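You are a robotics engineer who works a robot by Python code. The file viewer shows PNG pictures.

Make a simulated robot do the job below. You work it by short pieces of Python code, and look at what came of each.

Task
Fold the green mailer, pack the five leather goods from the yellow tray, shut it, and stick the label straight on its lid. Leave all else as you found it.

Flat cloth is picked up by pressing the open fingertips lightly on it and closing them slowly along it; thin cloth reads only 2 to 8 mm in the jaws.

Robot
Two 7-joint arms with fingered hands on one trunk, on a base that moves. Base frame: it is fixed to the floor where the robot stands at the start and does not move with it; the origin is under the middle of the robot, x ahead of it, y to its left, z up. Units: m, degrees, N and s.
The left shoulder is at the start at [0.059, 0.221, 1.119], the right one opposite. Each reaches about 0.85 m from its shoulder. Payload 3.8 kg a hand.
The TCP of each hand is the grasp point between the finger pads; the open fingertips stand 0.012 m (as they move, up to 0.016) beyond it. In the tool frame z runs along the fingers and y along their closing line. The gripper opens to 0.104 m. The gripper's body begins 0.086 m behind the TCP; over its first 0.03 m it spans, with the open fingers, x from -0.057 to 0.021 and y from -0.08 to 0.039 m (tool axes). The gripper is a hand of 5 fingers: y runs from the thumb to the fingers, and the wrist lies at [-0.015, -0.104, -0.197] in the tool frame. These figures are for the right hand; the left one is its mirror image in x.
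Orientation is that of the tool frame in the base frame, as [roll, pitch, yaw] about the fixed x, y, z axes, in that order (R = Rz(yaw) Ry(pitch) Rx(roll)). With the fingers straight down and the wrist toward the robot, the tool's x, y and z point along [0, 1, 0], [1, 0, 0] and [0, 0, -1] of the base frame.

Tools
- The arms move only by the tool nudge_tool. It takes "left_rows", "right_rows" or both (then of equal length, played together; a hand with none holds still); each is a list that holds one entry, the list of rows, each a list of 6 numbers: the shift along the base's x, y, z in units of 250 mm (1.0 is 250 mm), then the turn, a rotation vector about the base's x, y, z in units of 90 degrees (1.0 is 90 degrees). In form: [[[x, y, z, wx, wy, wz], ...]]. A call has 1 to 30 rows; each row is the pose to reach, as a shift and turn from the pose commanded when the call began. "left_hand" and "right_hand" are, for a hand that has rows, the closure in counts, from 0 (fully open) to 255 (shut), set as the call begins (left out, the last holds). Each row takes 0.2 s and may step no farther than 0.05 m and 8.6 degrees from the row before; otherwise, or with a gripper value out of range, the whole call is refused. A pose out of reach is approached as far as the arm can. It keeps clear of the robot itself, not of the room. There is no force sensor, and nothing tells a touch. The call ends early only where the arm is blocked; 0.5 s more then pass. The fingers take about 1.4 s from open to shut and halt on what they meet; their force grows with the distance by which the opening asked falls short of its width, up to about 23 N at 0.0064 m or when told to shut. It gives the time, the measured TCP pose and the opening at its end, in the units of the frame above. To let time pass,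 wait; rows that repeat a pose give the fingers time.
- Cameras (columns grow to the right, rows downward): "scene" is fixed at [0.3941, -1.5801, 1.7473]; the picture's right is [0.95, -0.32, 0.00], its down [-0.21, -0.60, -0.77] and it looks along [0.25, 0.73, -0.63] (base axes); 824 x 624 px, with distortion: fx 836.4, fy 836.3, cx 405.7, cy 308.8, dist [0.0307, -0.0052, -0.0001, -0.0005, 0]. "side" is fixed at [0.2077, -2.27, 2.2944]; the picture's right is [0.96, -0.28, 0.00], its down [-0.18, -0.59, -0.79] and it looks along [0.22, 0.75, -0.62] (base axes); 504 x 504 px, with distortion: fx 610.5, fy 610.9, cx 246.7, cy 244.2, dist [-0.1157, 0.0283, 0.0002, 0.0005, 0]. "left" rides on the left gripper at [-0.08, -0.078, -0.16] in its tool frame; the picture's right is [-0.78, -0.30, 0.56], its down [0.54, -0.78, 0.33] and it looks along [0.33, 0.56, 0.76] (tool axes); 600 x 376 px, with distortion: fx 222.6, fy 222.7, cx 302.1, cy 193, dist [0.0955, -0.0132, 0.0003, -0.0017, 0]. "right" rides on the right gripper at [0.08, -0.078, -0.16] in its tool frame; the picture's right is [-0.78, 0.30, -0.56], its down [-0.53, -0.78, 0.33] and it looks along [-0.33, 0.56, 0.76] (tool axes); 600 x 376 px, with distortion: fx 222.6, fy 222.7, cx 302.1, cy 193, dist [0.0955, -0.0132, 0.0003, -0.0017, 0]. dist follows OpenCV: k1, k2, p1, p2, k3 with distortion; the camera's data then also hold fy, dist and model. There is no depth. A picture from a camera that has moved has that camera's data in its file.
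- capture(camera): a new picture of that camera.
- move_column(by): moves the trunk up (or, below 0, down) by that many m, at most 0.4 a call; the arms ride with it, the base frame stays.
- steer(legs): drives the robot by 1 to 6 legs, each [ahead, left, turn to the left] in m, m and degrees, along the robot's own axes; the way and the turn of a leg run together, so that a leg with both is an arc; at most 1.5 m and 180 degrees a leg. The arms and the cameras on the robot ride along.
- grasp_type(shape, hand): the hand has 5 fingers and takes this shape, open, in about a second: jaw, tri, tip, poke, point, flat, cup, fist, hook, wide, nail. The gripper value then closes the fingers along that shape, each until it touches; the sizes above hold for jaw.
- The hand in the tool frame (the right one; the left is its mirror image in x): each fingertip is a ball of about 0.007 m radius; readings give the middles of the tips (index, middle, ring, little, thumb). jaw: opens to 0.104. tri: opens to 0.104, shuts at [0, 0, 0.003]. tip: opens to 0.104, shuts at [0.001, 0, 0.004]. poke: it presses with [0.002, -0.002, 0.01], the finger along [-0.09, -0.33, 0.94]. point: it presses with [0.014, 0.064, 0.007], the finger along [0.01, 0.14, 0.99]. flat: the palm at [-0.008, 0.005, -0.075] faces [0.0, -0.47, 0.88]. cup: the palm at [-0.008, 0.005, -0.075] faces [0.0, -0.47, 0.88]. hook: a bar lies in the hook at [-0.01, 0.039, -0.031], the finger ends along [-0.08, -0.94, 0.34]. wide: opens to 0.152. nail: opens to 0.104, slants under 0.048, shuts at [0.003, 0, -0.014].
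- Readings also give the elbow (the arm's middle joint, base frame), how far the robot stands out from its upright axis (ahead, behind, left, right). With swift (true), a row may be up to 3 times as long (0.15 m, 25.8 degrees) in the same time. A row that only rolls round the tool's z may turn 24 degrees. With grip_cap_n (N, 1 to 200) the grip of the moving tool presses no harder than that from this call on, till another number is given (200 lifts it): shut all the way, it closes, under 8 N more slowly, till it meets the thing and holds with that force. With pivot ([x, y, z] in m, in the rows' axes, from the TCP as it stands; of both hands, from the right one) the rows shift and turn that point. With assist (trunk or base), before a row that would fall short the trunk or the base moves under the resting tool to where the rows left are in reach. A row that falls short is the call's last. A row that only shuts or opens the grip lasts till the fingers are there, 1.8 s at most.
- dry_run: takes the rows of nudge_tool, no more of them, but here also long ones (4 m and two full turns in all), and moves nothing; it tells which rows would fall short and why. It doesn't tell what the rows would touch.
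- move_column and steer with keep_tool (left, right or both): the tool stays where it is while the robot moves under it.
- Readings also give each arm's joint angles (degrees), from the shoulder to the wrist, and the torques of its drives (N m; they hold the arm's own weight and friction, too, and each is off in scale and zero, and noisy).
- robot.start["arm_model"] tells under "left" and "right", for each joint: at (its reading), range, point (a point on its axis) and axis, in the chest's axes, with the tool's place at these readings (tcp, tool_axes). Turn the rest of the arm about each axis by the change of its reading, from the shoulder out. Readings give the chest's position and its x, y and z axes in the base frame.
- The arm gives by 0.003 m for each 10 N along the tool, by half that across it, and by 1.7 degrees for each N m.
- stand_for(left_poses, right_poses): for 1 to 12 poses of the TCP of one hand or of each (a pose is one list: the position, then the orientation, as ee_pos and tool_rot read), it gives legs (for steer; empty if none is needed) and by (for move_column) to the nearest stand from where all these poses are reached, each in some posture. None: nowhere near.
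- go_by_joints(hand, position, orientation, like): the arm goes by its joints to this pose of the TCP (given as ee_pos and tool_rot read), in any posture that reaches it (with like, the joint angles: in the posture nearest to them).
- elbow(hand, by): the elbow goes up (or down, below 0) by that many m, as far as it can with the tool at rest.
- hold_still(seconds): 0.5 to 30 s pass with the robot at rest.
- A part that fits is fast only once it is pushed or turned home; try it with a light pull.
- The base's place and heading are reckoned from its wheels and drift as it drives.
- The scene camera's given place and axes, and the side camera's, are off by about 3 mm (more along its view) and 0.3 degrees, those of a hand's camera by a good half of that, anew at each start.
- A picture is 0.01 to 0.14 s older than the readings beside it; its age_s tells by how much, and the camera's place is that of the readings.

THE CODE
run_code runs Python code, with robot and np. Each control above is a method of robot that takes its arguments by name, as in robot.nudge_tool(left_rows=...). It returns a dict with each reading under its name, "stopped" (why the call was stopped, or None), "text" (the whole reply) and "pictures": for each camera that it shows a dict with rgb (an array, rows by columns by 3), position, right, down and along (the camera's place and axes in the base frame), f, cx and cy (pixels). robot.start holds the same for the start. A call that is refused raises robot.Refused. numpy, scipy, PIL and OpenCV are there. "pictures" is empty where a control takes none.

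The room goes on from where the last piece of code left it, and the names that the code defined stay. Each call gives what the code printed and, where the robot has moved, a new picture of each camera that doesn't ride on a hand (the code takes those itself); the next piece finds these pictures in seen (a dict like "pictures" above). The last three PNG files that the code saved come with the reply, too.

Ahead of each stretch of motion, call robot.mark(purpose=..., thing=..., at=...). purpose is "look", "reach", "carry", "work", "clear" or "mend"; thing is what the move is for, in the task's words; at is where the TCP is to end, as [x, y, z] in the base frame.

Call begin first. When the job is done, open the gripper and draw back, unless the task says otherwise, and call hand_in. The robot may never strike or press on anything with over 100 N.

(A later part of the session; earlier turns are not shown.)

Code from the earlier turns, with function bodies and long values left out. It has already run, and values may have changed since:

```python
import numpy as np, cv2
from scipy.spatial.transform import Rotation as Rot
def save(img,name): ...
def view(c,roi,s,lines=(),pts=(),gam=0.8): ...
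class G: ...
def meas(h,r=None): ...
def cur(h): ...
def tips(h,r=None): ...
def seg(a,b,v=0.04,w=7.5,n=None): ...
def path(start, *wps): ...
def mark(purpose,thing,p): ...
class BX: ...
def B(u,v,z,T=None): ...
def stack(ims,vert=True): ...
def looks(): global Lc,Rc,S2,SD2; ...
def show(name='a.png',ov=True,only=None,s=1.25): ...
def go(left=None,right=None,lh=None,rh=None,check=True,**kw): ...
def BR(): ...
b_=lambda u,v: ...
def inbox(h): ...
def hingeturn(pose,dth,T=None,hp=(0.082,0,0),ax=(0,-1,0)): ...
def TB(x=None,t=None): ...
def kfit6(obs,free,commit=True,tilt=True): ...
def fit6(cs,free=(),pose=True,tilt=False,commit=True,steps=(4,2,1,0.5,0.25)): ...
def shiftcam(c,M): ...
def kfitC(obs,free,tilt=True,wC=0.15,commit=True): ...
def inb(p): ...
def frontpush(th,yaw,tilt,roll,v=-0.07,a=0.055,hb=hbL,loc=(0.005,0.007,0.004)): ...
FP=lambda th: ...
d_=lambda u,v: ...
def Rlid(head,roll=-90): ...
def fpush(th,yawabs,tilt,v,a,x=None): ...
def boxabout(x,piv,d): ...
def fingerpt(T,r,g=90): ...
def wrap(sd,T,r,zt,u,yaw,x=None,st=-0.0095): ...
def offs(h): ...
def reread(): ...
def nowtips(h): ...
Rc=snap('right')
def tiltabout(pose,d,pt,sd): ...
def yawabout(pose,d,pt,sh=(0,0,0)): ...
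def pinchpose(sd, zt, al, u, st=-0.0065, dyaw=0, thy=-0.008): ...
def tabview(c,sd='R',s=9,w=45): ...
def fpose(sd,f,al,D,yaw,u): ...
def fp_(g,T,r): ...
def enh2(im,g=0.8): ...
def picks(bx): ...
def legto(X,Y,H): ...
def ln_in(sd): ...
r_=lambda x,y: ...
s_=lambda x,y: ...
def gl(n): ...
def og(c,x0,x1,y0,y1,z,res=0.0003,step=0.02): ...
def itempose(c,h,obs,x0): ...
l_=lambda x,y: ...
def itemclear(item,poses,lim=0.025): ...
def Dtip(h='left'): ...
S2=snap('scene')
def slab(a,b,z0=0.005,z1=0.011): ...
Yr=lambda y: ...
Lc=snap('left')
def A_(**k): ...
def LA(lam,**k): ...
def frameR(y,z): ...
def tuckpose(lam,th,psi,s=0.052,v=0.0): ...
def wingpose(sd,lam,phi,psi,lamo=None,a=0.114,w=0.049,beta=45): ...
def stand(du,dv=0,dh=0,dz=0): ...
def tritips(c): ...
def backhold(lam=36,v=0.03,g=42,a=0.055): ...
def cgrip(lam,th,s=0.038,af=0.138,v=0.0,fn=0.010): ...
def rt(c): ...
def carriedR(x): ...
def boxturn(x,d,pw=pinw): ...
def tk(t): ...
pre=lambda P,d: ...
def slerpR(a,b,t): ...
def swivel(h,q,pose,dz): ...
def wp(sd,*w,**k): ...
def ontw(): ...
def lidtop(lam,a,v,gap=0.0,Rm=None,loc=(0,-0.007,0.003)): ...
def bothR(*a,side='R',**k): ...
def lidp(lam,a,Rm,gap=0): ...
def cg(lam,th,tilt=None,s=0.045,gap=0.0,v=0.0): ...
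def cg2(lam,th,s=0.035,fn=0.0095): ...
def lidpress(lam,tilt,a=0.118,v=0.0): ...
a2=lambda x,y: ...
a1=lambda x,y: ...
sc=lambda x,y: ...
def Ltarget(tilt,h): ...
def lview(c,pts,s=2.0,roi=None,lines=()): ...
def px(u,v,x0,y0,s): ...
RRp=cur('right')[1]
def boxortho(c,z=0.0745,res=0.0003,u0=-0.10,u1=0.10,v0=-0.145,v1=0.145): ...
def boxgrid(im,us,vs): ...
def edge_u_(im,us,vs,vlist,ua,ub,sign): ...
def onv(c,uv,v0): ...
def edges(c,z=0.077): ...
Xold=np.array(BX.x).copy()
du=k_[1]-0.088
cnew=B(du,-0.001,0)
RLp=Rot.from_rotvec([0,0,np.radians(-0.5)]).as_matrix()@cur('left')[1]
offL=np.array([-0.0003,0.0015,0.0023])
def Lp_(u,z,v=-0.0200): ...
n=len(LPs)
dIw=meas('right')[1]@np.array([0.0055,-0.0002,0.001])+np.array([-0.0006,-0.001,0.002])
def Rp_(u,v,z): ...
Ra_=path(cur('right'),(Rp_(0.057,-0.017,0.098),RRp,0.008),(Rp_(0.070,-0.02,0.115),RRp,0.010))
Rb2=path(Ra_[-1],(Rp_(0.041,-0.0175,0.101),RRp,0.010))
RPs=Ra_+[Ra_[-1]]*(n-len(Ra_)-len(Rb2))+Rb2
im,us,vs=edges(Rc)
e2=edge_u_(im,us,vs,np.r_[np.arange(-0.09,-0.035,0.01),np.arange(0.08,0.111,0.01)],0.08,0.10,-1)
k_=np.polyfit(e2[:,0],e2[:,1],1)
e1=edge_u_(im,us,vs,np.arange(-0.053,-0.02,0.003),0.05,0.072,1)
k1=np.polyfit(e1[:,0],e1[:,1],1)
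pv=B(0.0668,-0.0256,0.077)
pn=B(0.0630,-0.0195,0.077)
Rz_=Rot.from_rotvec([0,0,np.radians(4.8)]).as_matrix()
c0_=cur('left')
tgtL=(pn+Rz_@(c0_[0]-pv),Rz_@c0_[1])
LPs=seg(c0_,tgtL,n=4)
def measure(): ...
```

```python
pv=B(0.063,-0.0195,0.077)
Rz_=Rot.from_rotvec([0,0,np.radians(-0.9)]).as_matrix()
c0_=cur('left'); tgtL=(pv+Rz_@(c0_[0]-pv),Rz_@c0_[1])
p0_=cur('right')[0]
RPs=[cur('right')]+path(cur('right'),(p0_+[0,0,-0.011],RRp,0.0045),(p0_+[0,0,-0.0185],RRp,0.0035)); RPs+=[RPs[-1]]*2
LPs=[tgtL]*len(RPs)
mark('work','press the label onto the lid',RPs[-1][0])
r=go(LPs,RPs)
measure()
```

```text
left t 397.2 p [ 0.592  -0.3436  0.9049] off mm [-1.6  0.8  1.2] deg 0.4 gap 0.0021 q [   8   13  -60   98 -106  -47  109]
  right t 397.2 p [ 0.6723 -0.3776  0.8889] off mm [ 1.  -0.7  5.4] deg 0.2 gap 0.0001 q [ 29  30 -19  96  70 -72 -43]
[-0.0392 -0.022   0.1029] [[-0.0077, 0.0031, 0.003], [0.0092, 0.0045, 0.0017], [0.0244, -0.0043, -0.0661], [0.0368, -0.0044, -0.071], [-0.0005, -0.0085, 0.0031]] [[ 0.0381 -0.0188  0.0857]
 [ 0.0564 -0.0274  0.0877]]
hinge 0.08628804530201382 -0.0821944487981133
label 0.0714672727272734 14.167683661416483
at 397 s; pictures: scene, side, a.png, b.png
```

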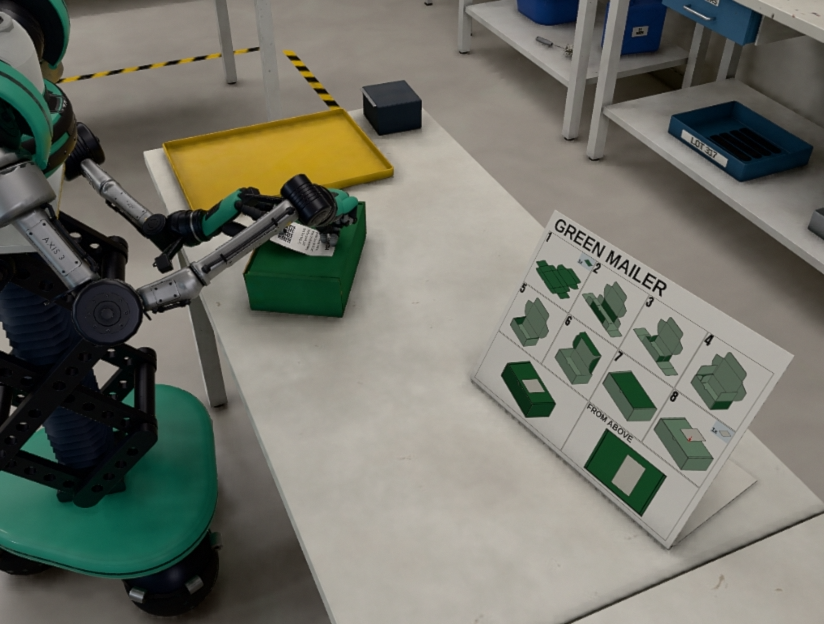

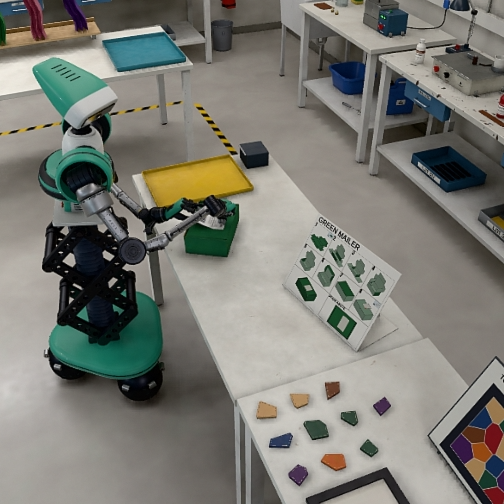

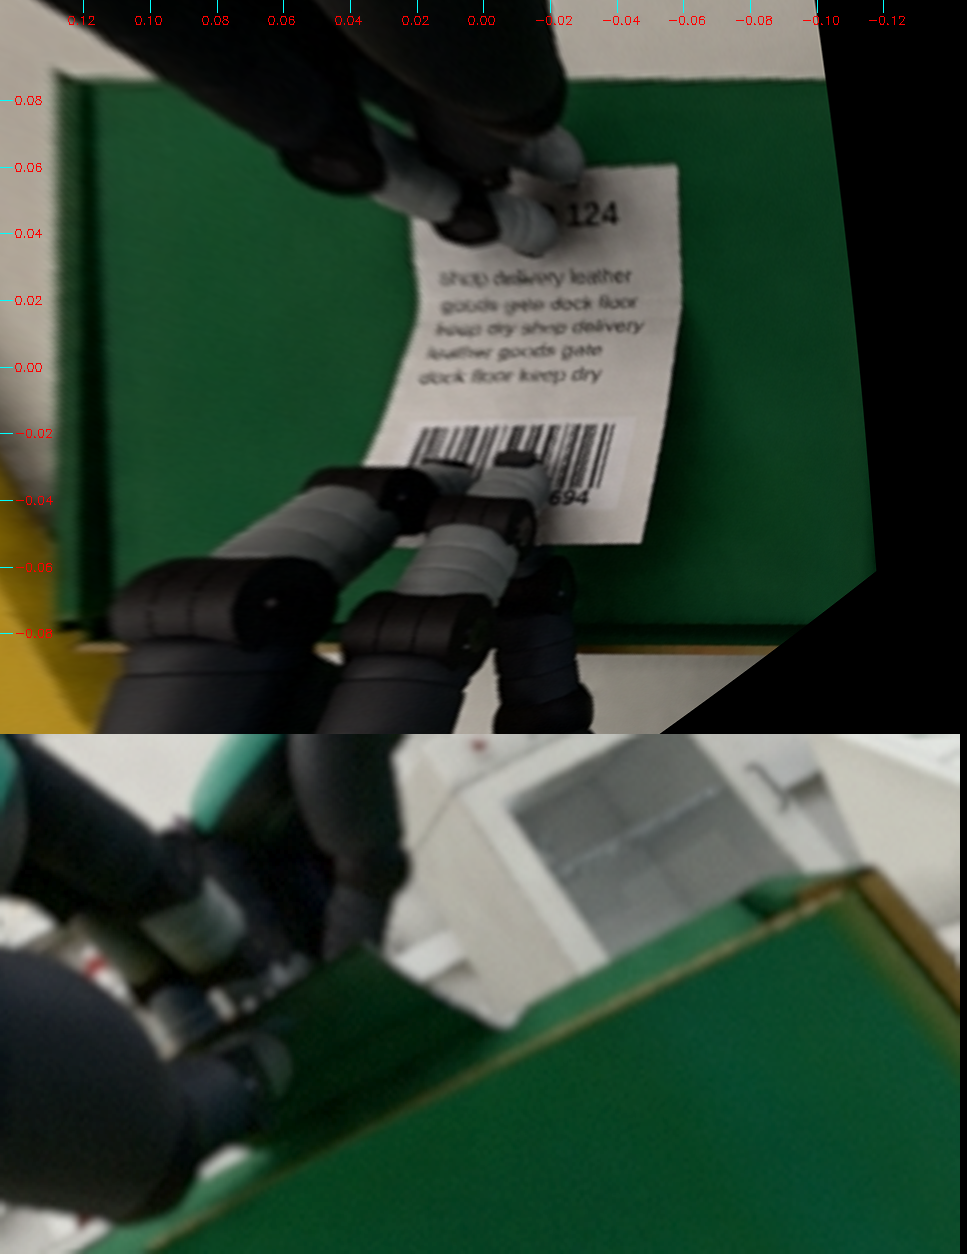

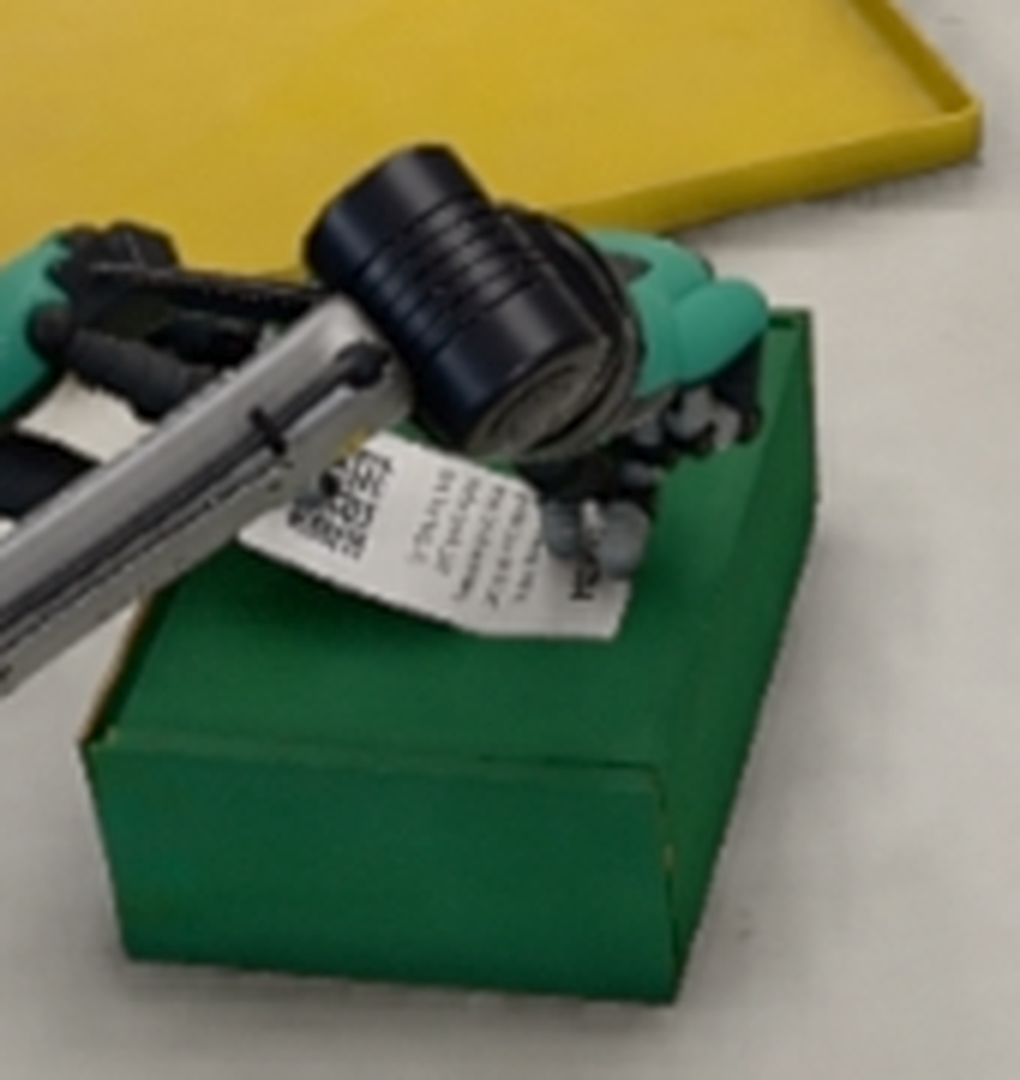

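```python
im,us,vs=boxortho(Rc,0.077,res=0.00015,u0=-0.11,u1=0.11)
def edge_v_(im,us,vs,ulist,va,vb,sign):
    g=cv2.GaussianBlur(im[...,0].astype(np.float32),(0,0),3); out=[]
    for u_ in ulist:
        y=int(np.argmin(abs(us-u_))); m_=(vs>va)&(vs<vb); d=np.gradient(g[y,:])*sign; d[~m_]=-1e9; x=np.argmax(d); out.append((u_,vs[x],d[x]))
    return np.array(out)
e=edge_v_(im,us,vs,np.arange(0.025,0.058,0.002),-0.065,-0.053,-1); print('right edge',np.degrees(np.polyfit(e[:,0],e[:,1],1)[0]),e[:,1].mean())
e=edge_u_(im,us,vs,np.arange(-0.056,-0.034,0.002),0.055,0.066,1); print('far edge',-np.degrees(np.polyfit(e[:,0],e[:,1],1)[0]),e[:,1].mean())
e=edge_v_(im,us,vs,np.arange(-0.05,0.075,0.01),0.122,0.135,-1); print('box left',np.degrees(np.polyfit(e[:,0],e[:,1],1)[0]),e[:,1].mean())
im2,us2,vs2=boxortho(S2,0.0765,res=0.00015,u0=-0.11,u1=0.11)
e=edge_v_(im2,us2,vs2,np.arange(0.02,0.05,0.002),-0.068,-0.048,-1); print('scene right edge',np.degrees(np.polyfit(e[:,0],e[:,1],1)[0]),e[:,1].mean())
save(im[250:1150,700:1500],'a.png')
```

```text
right edge 2.0643332324567814 -0.05870882352942703
far edge 1.9532652106732222 0.0602272727272736
box left 0.33999693337432985 0.12787692307692178
scene right edge 4.3585717986741 -0.05557000000001504
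at 397 s; pictures: a.png
```

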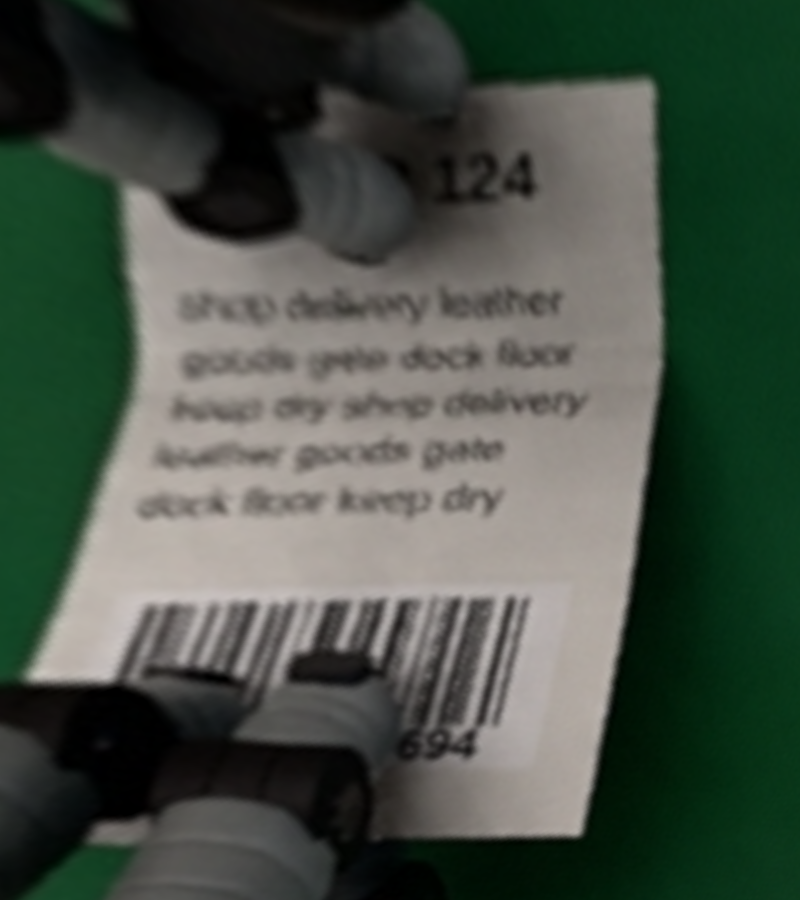

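```python
pv=B(0.038,-0.019,0.077)
Rz_=Rot.from_rotvec([0,0,np.radians(-2.0)]).as_matrix()
c0_=cur('left'); tgtL=(pv+Rz_@(c0_[0]-pv)+0.0005*BR()[:,0],Rz_@c0_[1])
mark('work','straighten the label',tgtL[0])
r=go(left=seg(c0_,tgtL,n=2))
def measure2(ur=(0.025,0.058),vr=(-0.056,-0.034)):
    looks(); print(inbox('left')[0],G.r['left_finger_gap'],G.r['left_fingertips'], np.array([inb(p) for p in tips('right')])[:2].round(4))
    im,us,vs=boxortho(Rc,0.077,res=0.00015,u0=-0.11,u1=0.11)
    e=edge_v_(im,us,vs,np.arange(*ur,0.002),-0.066,-0.052,-1); print('right edge',np.degrees(np.polyfit(e[:,0],e[:,1],1)[0]),e[:,1].mean())
    e=edge_u_(im,us,vs,np.arange(*vr,0.002),0.053,0.068,1); print('far edge',-np.degrees(np.polyfit(e[:,0],e[:,1],1)[0]),e[:,1].mean())
    e=edge_v_(im,us,vs,np.arange(-0.05,0.075,0.01),0.122,0.135,-1); print('box left',np.degrees(np.polyfit(e[:,0],e[:,1],1)[0]),e[:,1].mean())
    e2=edge_u_(im,us,vs,np.r_[np.arange(-0.09,-0.035,0.01),np.arange(0.06,0.111,0.005)],0.08,0.10,-1); e2=e2[e2[:,2]>5]; k_=np.polyfit(e2[:,0],e2[:,1],1); print('hinge',-np.degrees(k_[0]),k_[1])
    im,us,vs=edges(Rc)
    save(stack([boxgrid(im,us,vs),view(Lc,(250,160,490,290),4)]),'a.png')
    save(view(S2,(230,150,400,330),6),'b.png')
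measure2()
```

```text
left t 398.2 p [ 0.5938 -0.341   0.9069] off mm [-1.4  1.2  3.2] deg 0.4 gap 0.0009 q [   9   15  -60   99 -106  -45  111]
[-0.0388 -0.0188  0.1049] 0.0009 [[-0.0077, 0.0031, 0.003], [0.0092, 0.0045, 0.0017], [0.0244, -0.0043, -0.0661], [0.0368, -0.0044, -0.071], [-0.0005, -0.0085, 0.0031]] [[ 0.0401 -0.0191  0.0864]
 [ 0.0545 -0.0282  0.0887]]
right edge -0.09479081169447427 -0.05826764705883876
far edge -1.3282203432577724 0.060172727272728155
box left -0.514717579691756 0.12849999999999875
hinge 0.39078413375952203 0.08679316275167827
at 398 s; pictures: scene, side, a.png, b.png
```

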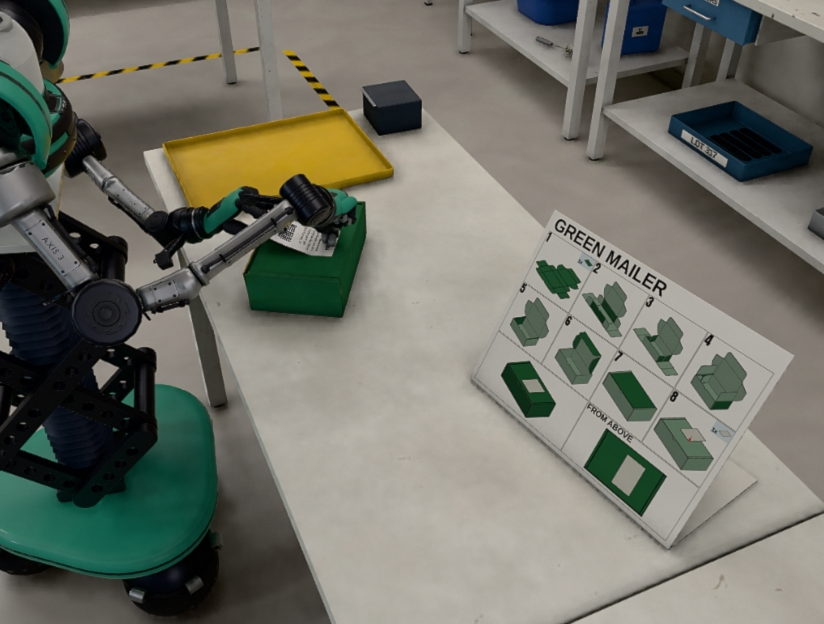

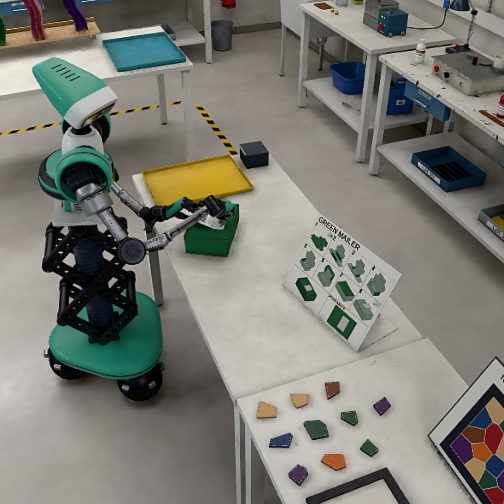

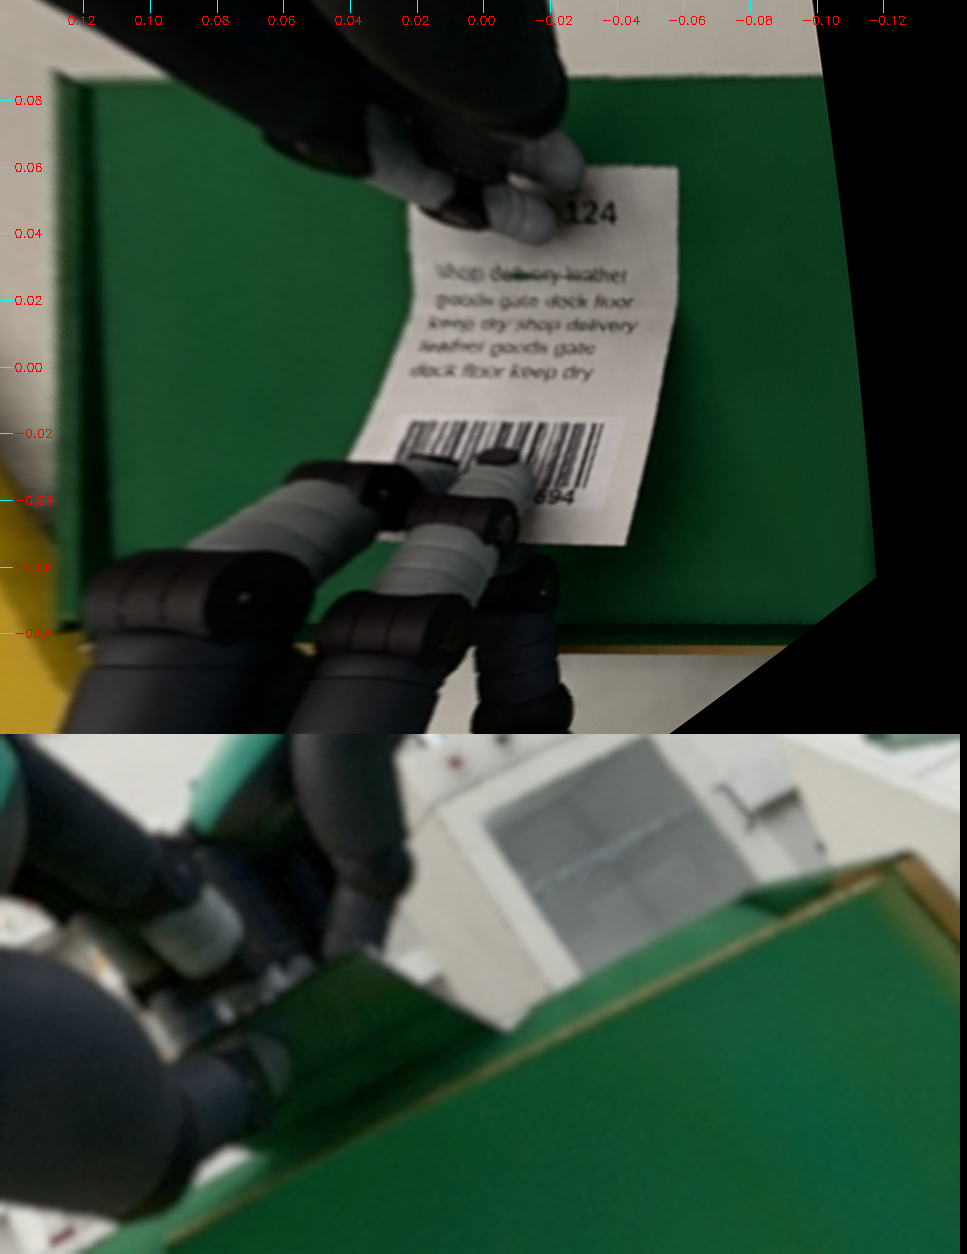

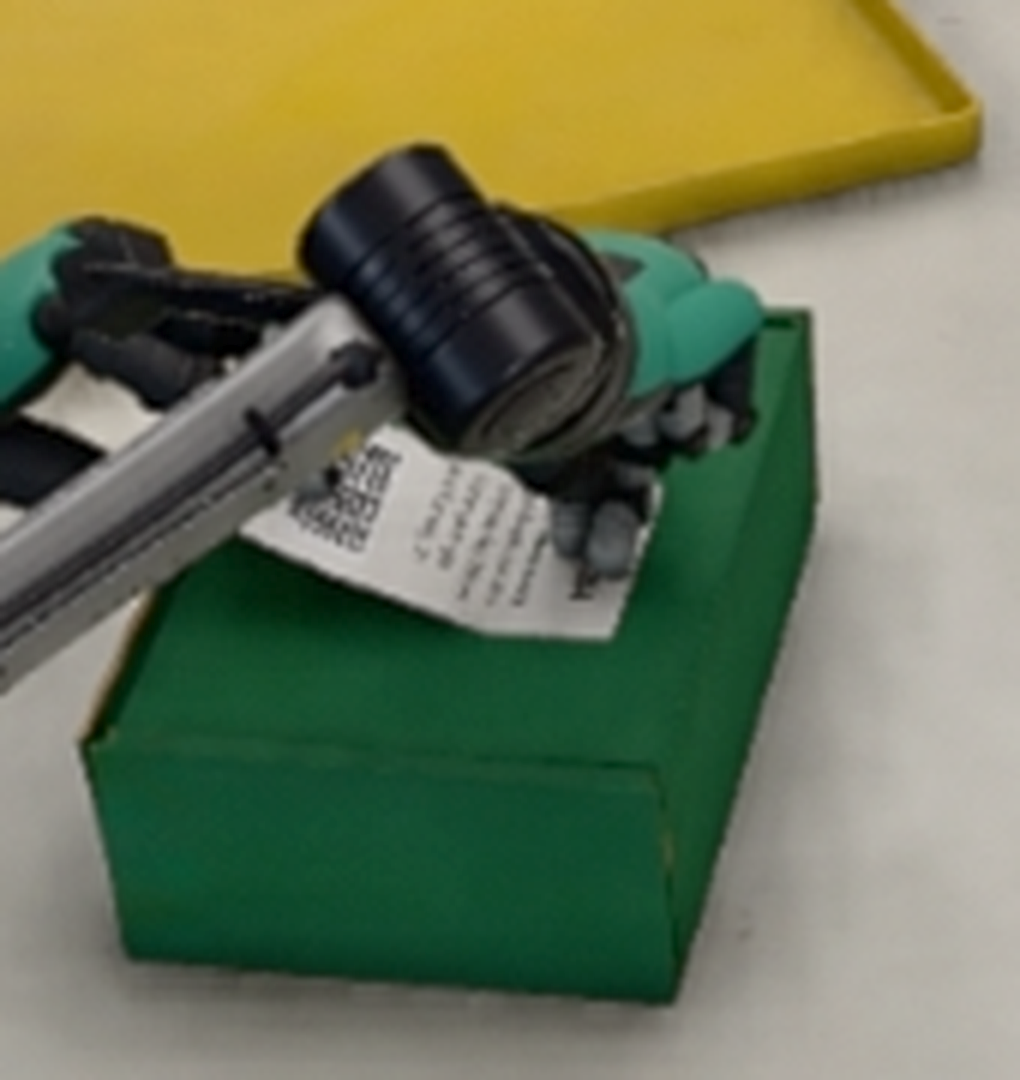

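```python
c0_=cur('left'); Uw=BR()[:,0]
tg=(c0_[0]+0.0045*Uw+[0,0,0.009],c0_[1])
LPs=seg(c0_,tg,n=3)+[tg]*3
mark('clear','the label',tg[0]-0.05*Uw)
r=go(left=LPs,lh=185,grip_cap_n=200)
measure2()
```

```text
left t 400.5 p [ 0.5995 -0.3429  0.9143] off mm [0.3 1.4 1.6] deg 0.4 gap 0.0295 q [   8   14  -59  100 -106  -43  110]
[-0.0328 -0.018   0.1123] 0.0295 [[-0.0089, 0.0201, 0.004], [0.0088, 0.0204, 0.0032], [0.025, -0.0074, -0.0546], [0.0358, -0.0083, -0.062], [0.0, -0.0232, 0.0032]] [[ 0.0405 -0.0199  0.0864]
 [ 0.0544 -0.0284  0.0888]]
right edge -0.3159693723148364 -0.058258823529427003
far edge -1.289155039044348 0.06032272727272816
box left 0.11805449075498055 0.12852307692307569
hinge 0.4131405687906885 0.08700442132639834
at 401 s; pictures: scene, side, a.png, b.png
```

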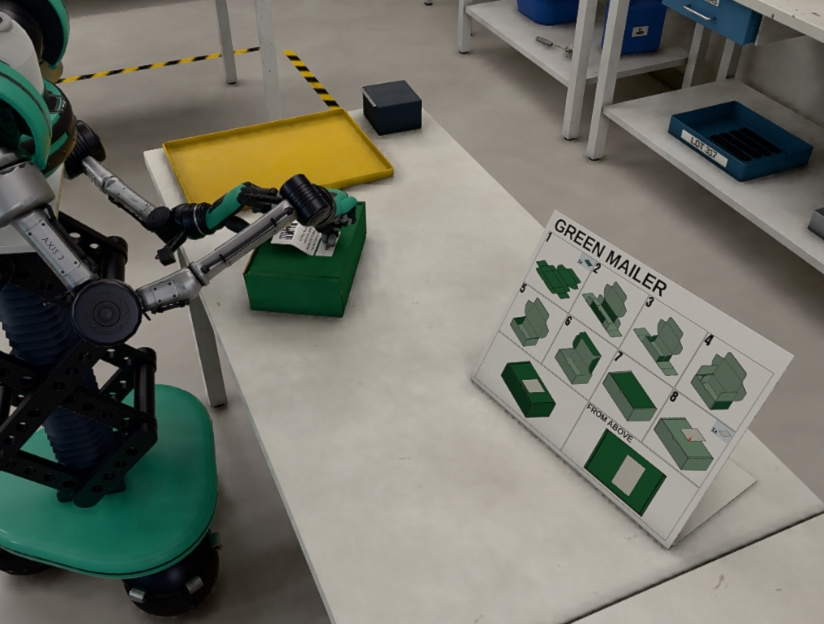

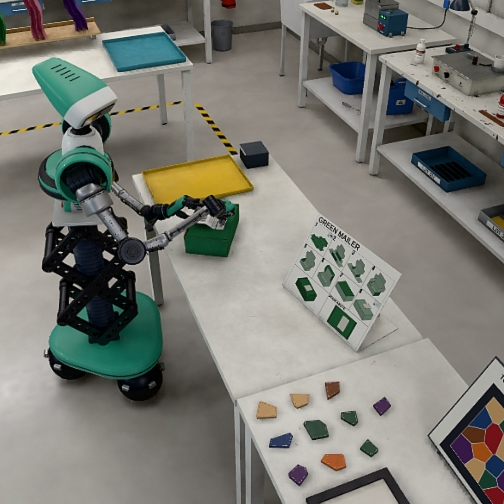

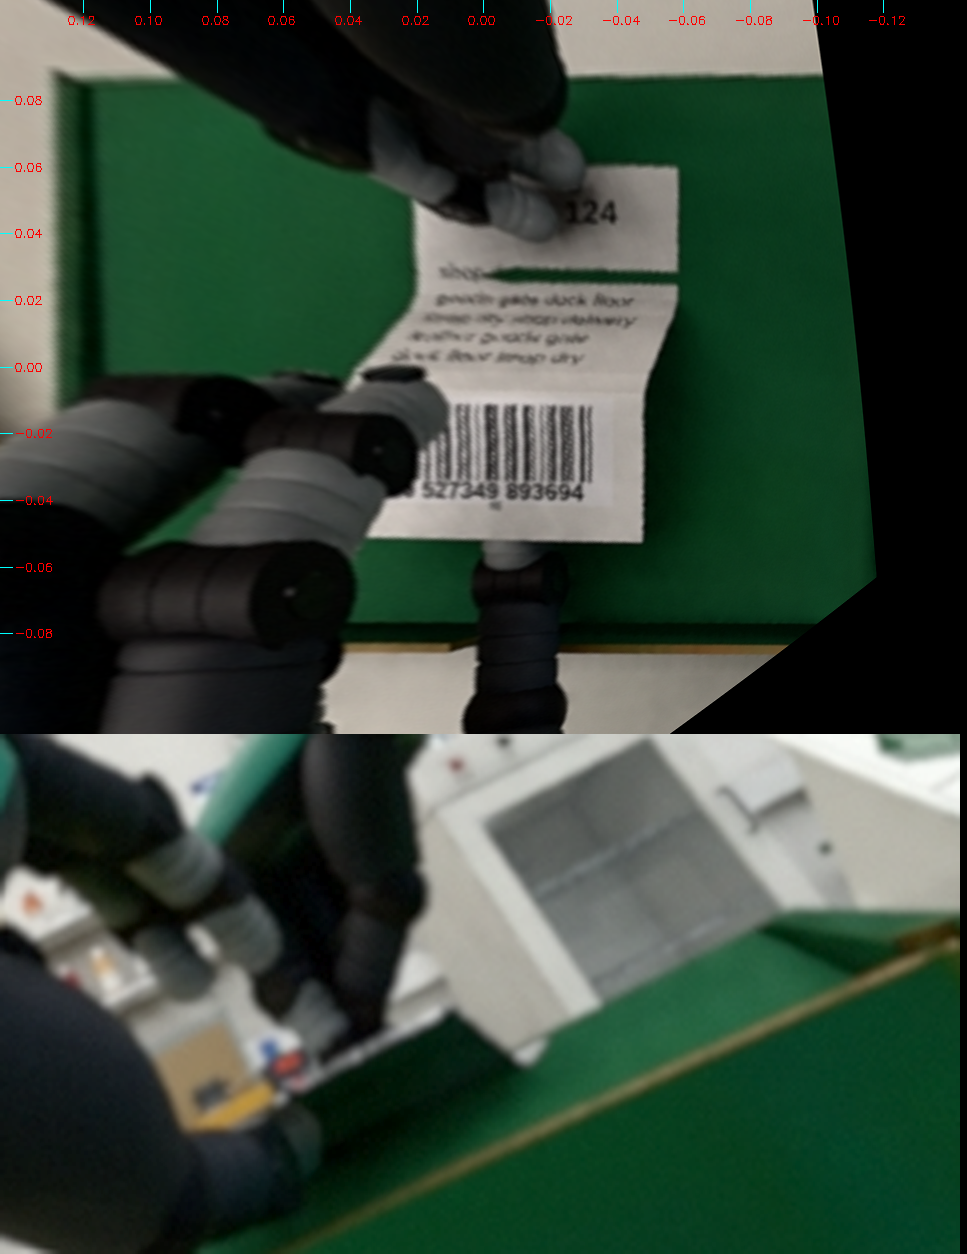

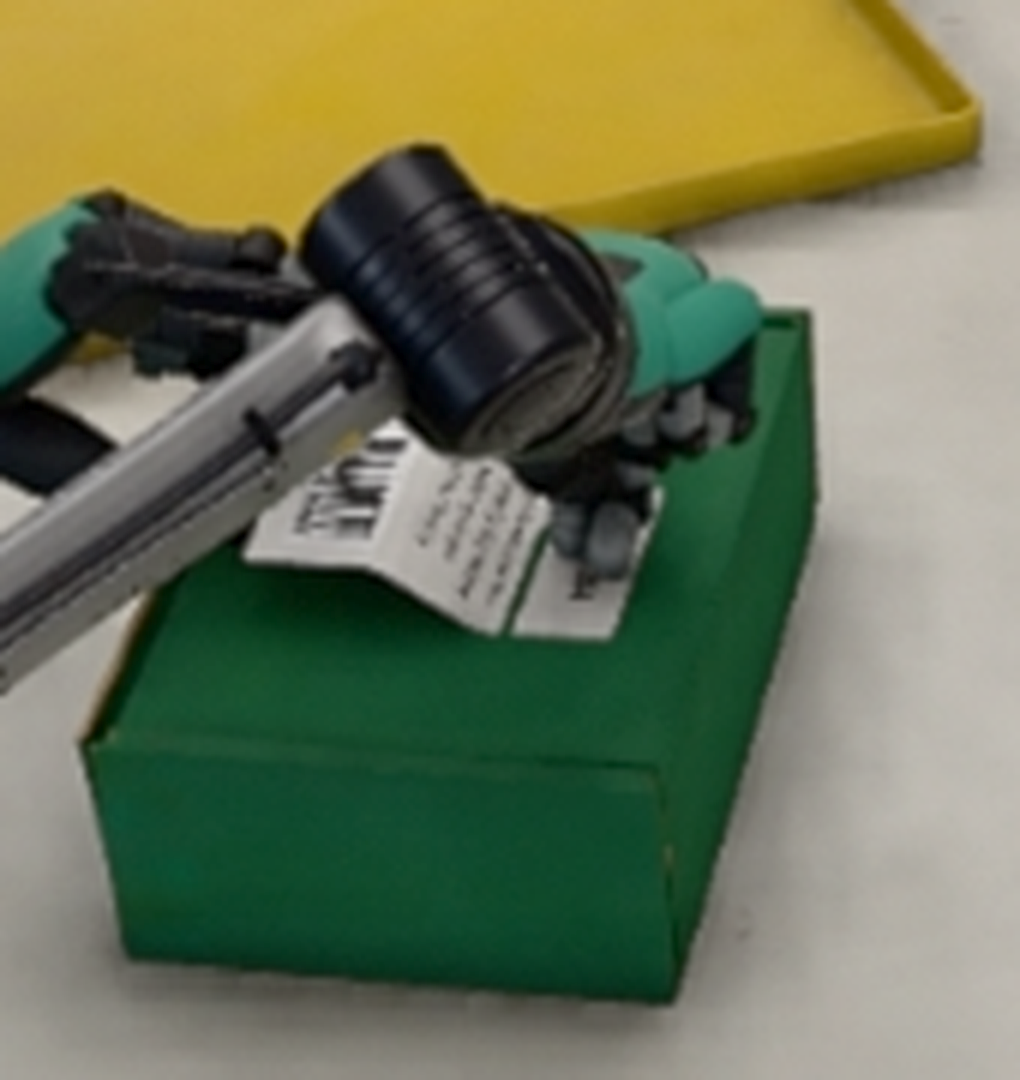

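```python
c0_=cur('left')
tg=(c0_[0]-0.0075*Uw,c0_[1])
r=go(left=seg(c0_,tg,n=3))
measure2()
print(G.r['left_joint torques'],G.log[-2]['left_joint torques'])
```

```text
left t 401.6 p [ 0.5946 -0.3412  0.9143] off mm [ 2.1 -0.3  1.6] deg 0.4 gap 0.0282 q [   8   15  -59  101 -106  -44  109]
[-0.038  -0.0186  0.1123] 0.0282 [[-0.0089, 0.0201, 0.004], [0.0088, 0.0204, 0.0032], [0.025, -0.0074, -0.0546], [0.0358, -0.0083, -0.062], [0.0007, -0.0236, 0.003]] [[ 0.0408 -0.0199  0.0864]
 [ 0.0547 -0.0283  0.0888]]
right edge -0.3580986219567976 -0.0582058823529564
far edge -1.797003993819343 0.06036363636363724
box left -0.3541634722649939 0.12838461538461413
hinge 0.32584335813247806 0.08709137407889077
[2.75, -1.84, 0.02, 7.17, -1.04, -0.51, 0.08] [3.46, -2.55, 1.31, 6.53, -0.8, -0.51, 0.09]
at 402 s; pictures: scene, side, a.png, b.png
```

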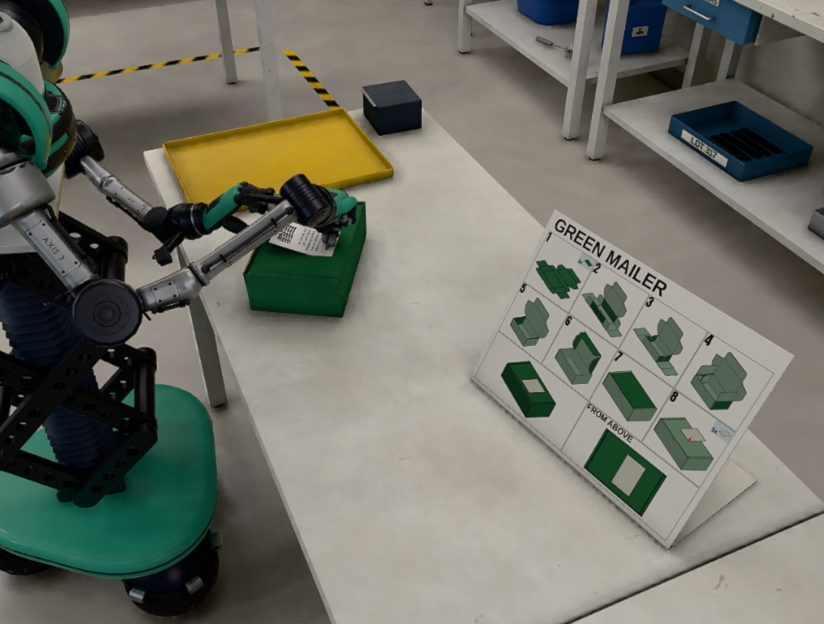

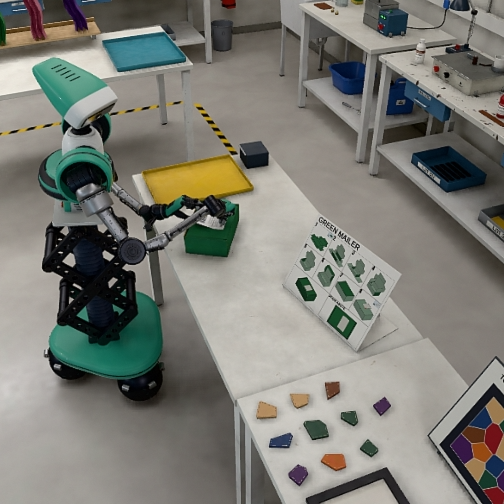

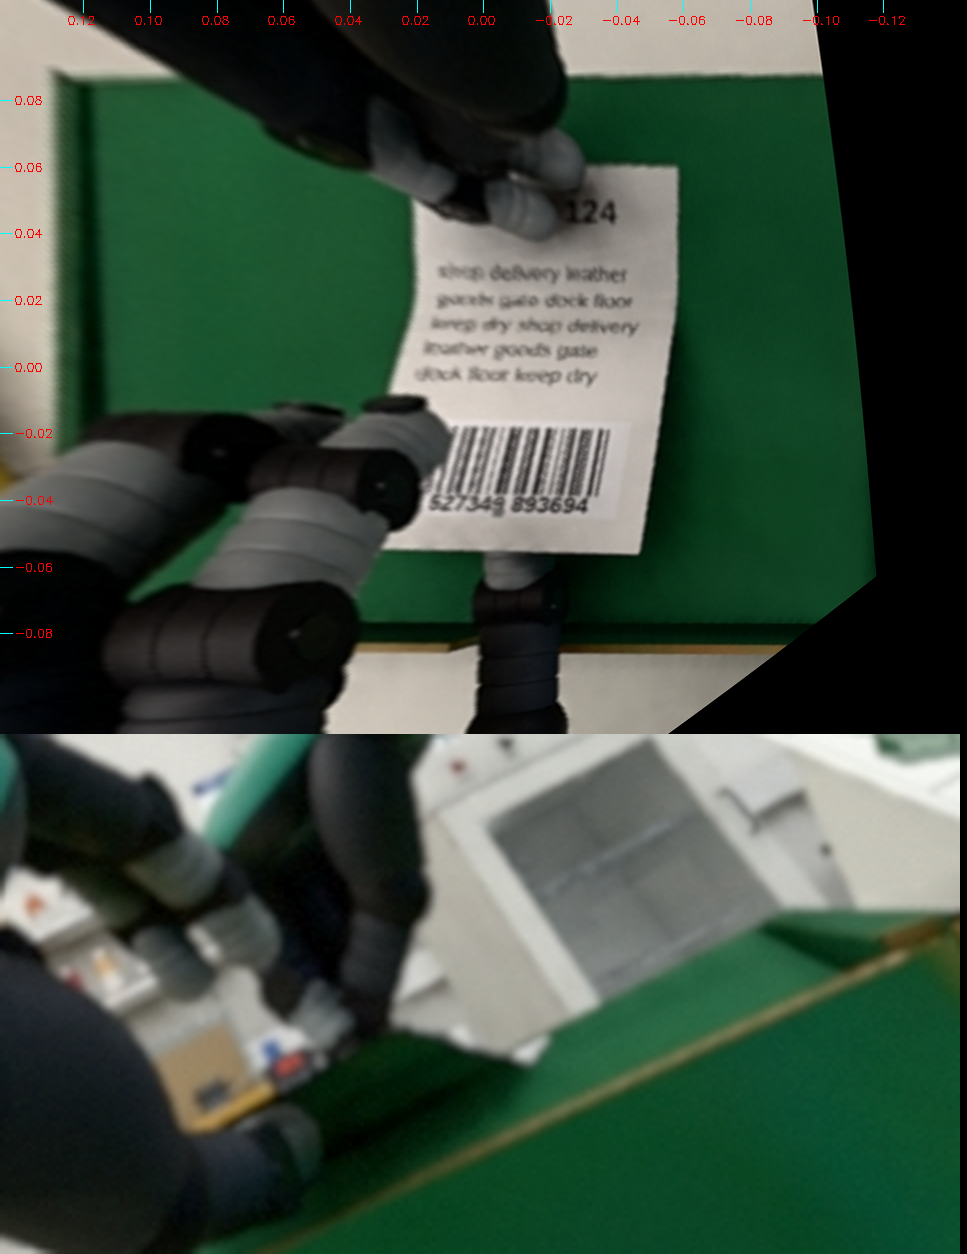

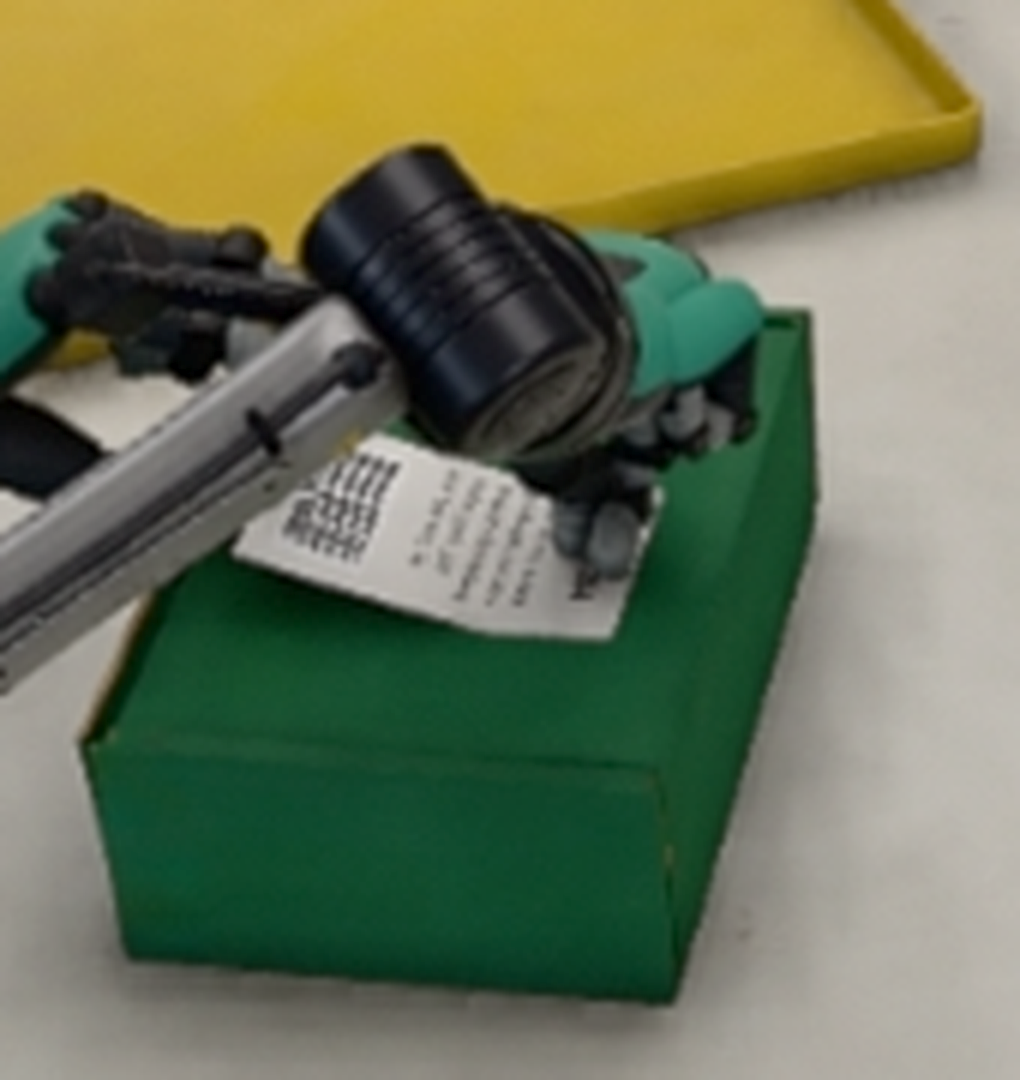

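```python
c0_=cur('left'); cr_=cur('right')
rt_=(cr_[0]+[0,0,-0.0035],cr_[1])
tg=(c0_[0]-0.006*Uw,c0_[1])
LPs=[c0_]+seg(c0_,tg,n=3)
r=go(LPs,[rt_]*4)
measure2()
print(G.r['left_joint torques'],G.log[-2]['left_joint torques'])
```

```text
left t 402.9 p [ 0.5881 -0.3365  0.9138] off mm [1.  1.8 1.1] deg 0.6 gap 0.0286 q [   7   16  -59  102 -106  -44  109]
  right t 402.9 p [ 0.6708 -0.3756  0.8888] off mm [-0.5  1.3  8.8] deg 0.4 gap 0.0001 q [ 29  30 -19  96  70 -72 -43]
[-0.0459 -0.0173  0.1118] 0.0286 [[-0.0089, 0.0201, 0.004], [0.0088, 0.0204, 0.0032], [0.025, -0.0074, -0.0546], [0.0358, -0.0083, -0.062], [0.0007, -0.0236, 0.003]] [[ 0.0411 -0.0187  0.0865]
 [ 0.0551 -0.0272  0.0889]]
right edge -0.3896955591882682 -0.05796764705883875
far edge -1.2891550390443292 0.06146818181818268
box left 1.789706079845553 0.1289730769230757
hinge -0.017544429129426727 0.08858588506711447
[2.17, -2.07, -0.39, 7.4, -0.98, -0.3, 0.16] [2.75, -1.84, 0.02, 7.17, -1.04, -0.51, 0.08]
at 403 s; pictures: scene, side, a.png, b.png
```

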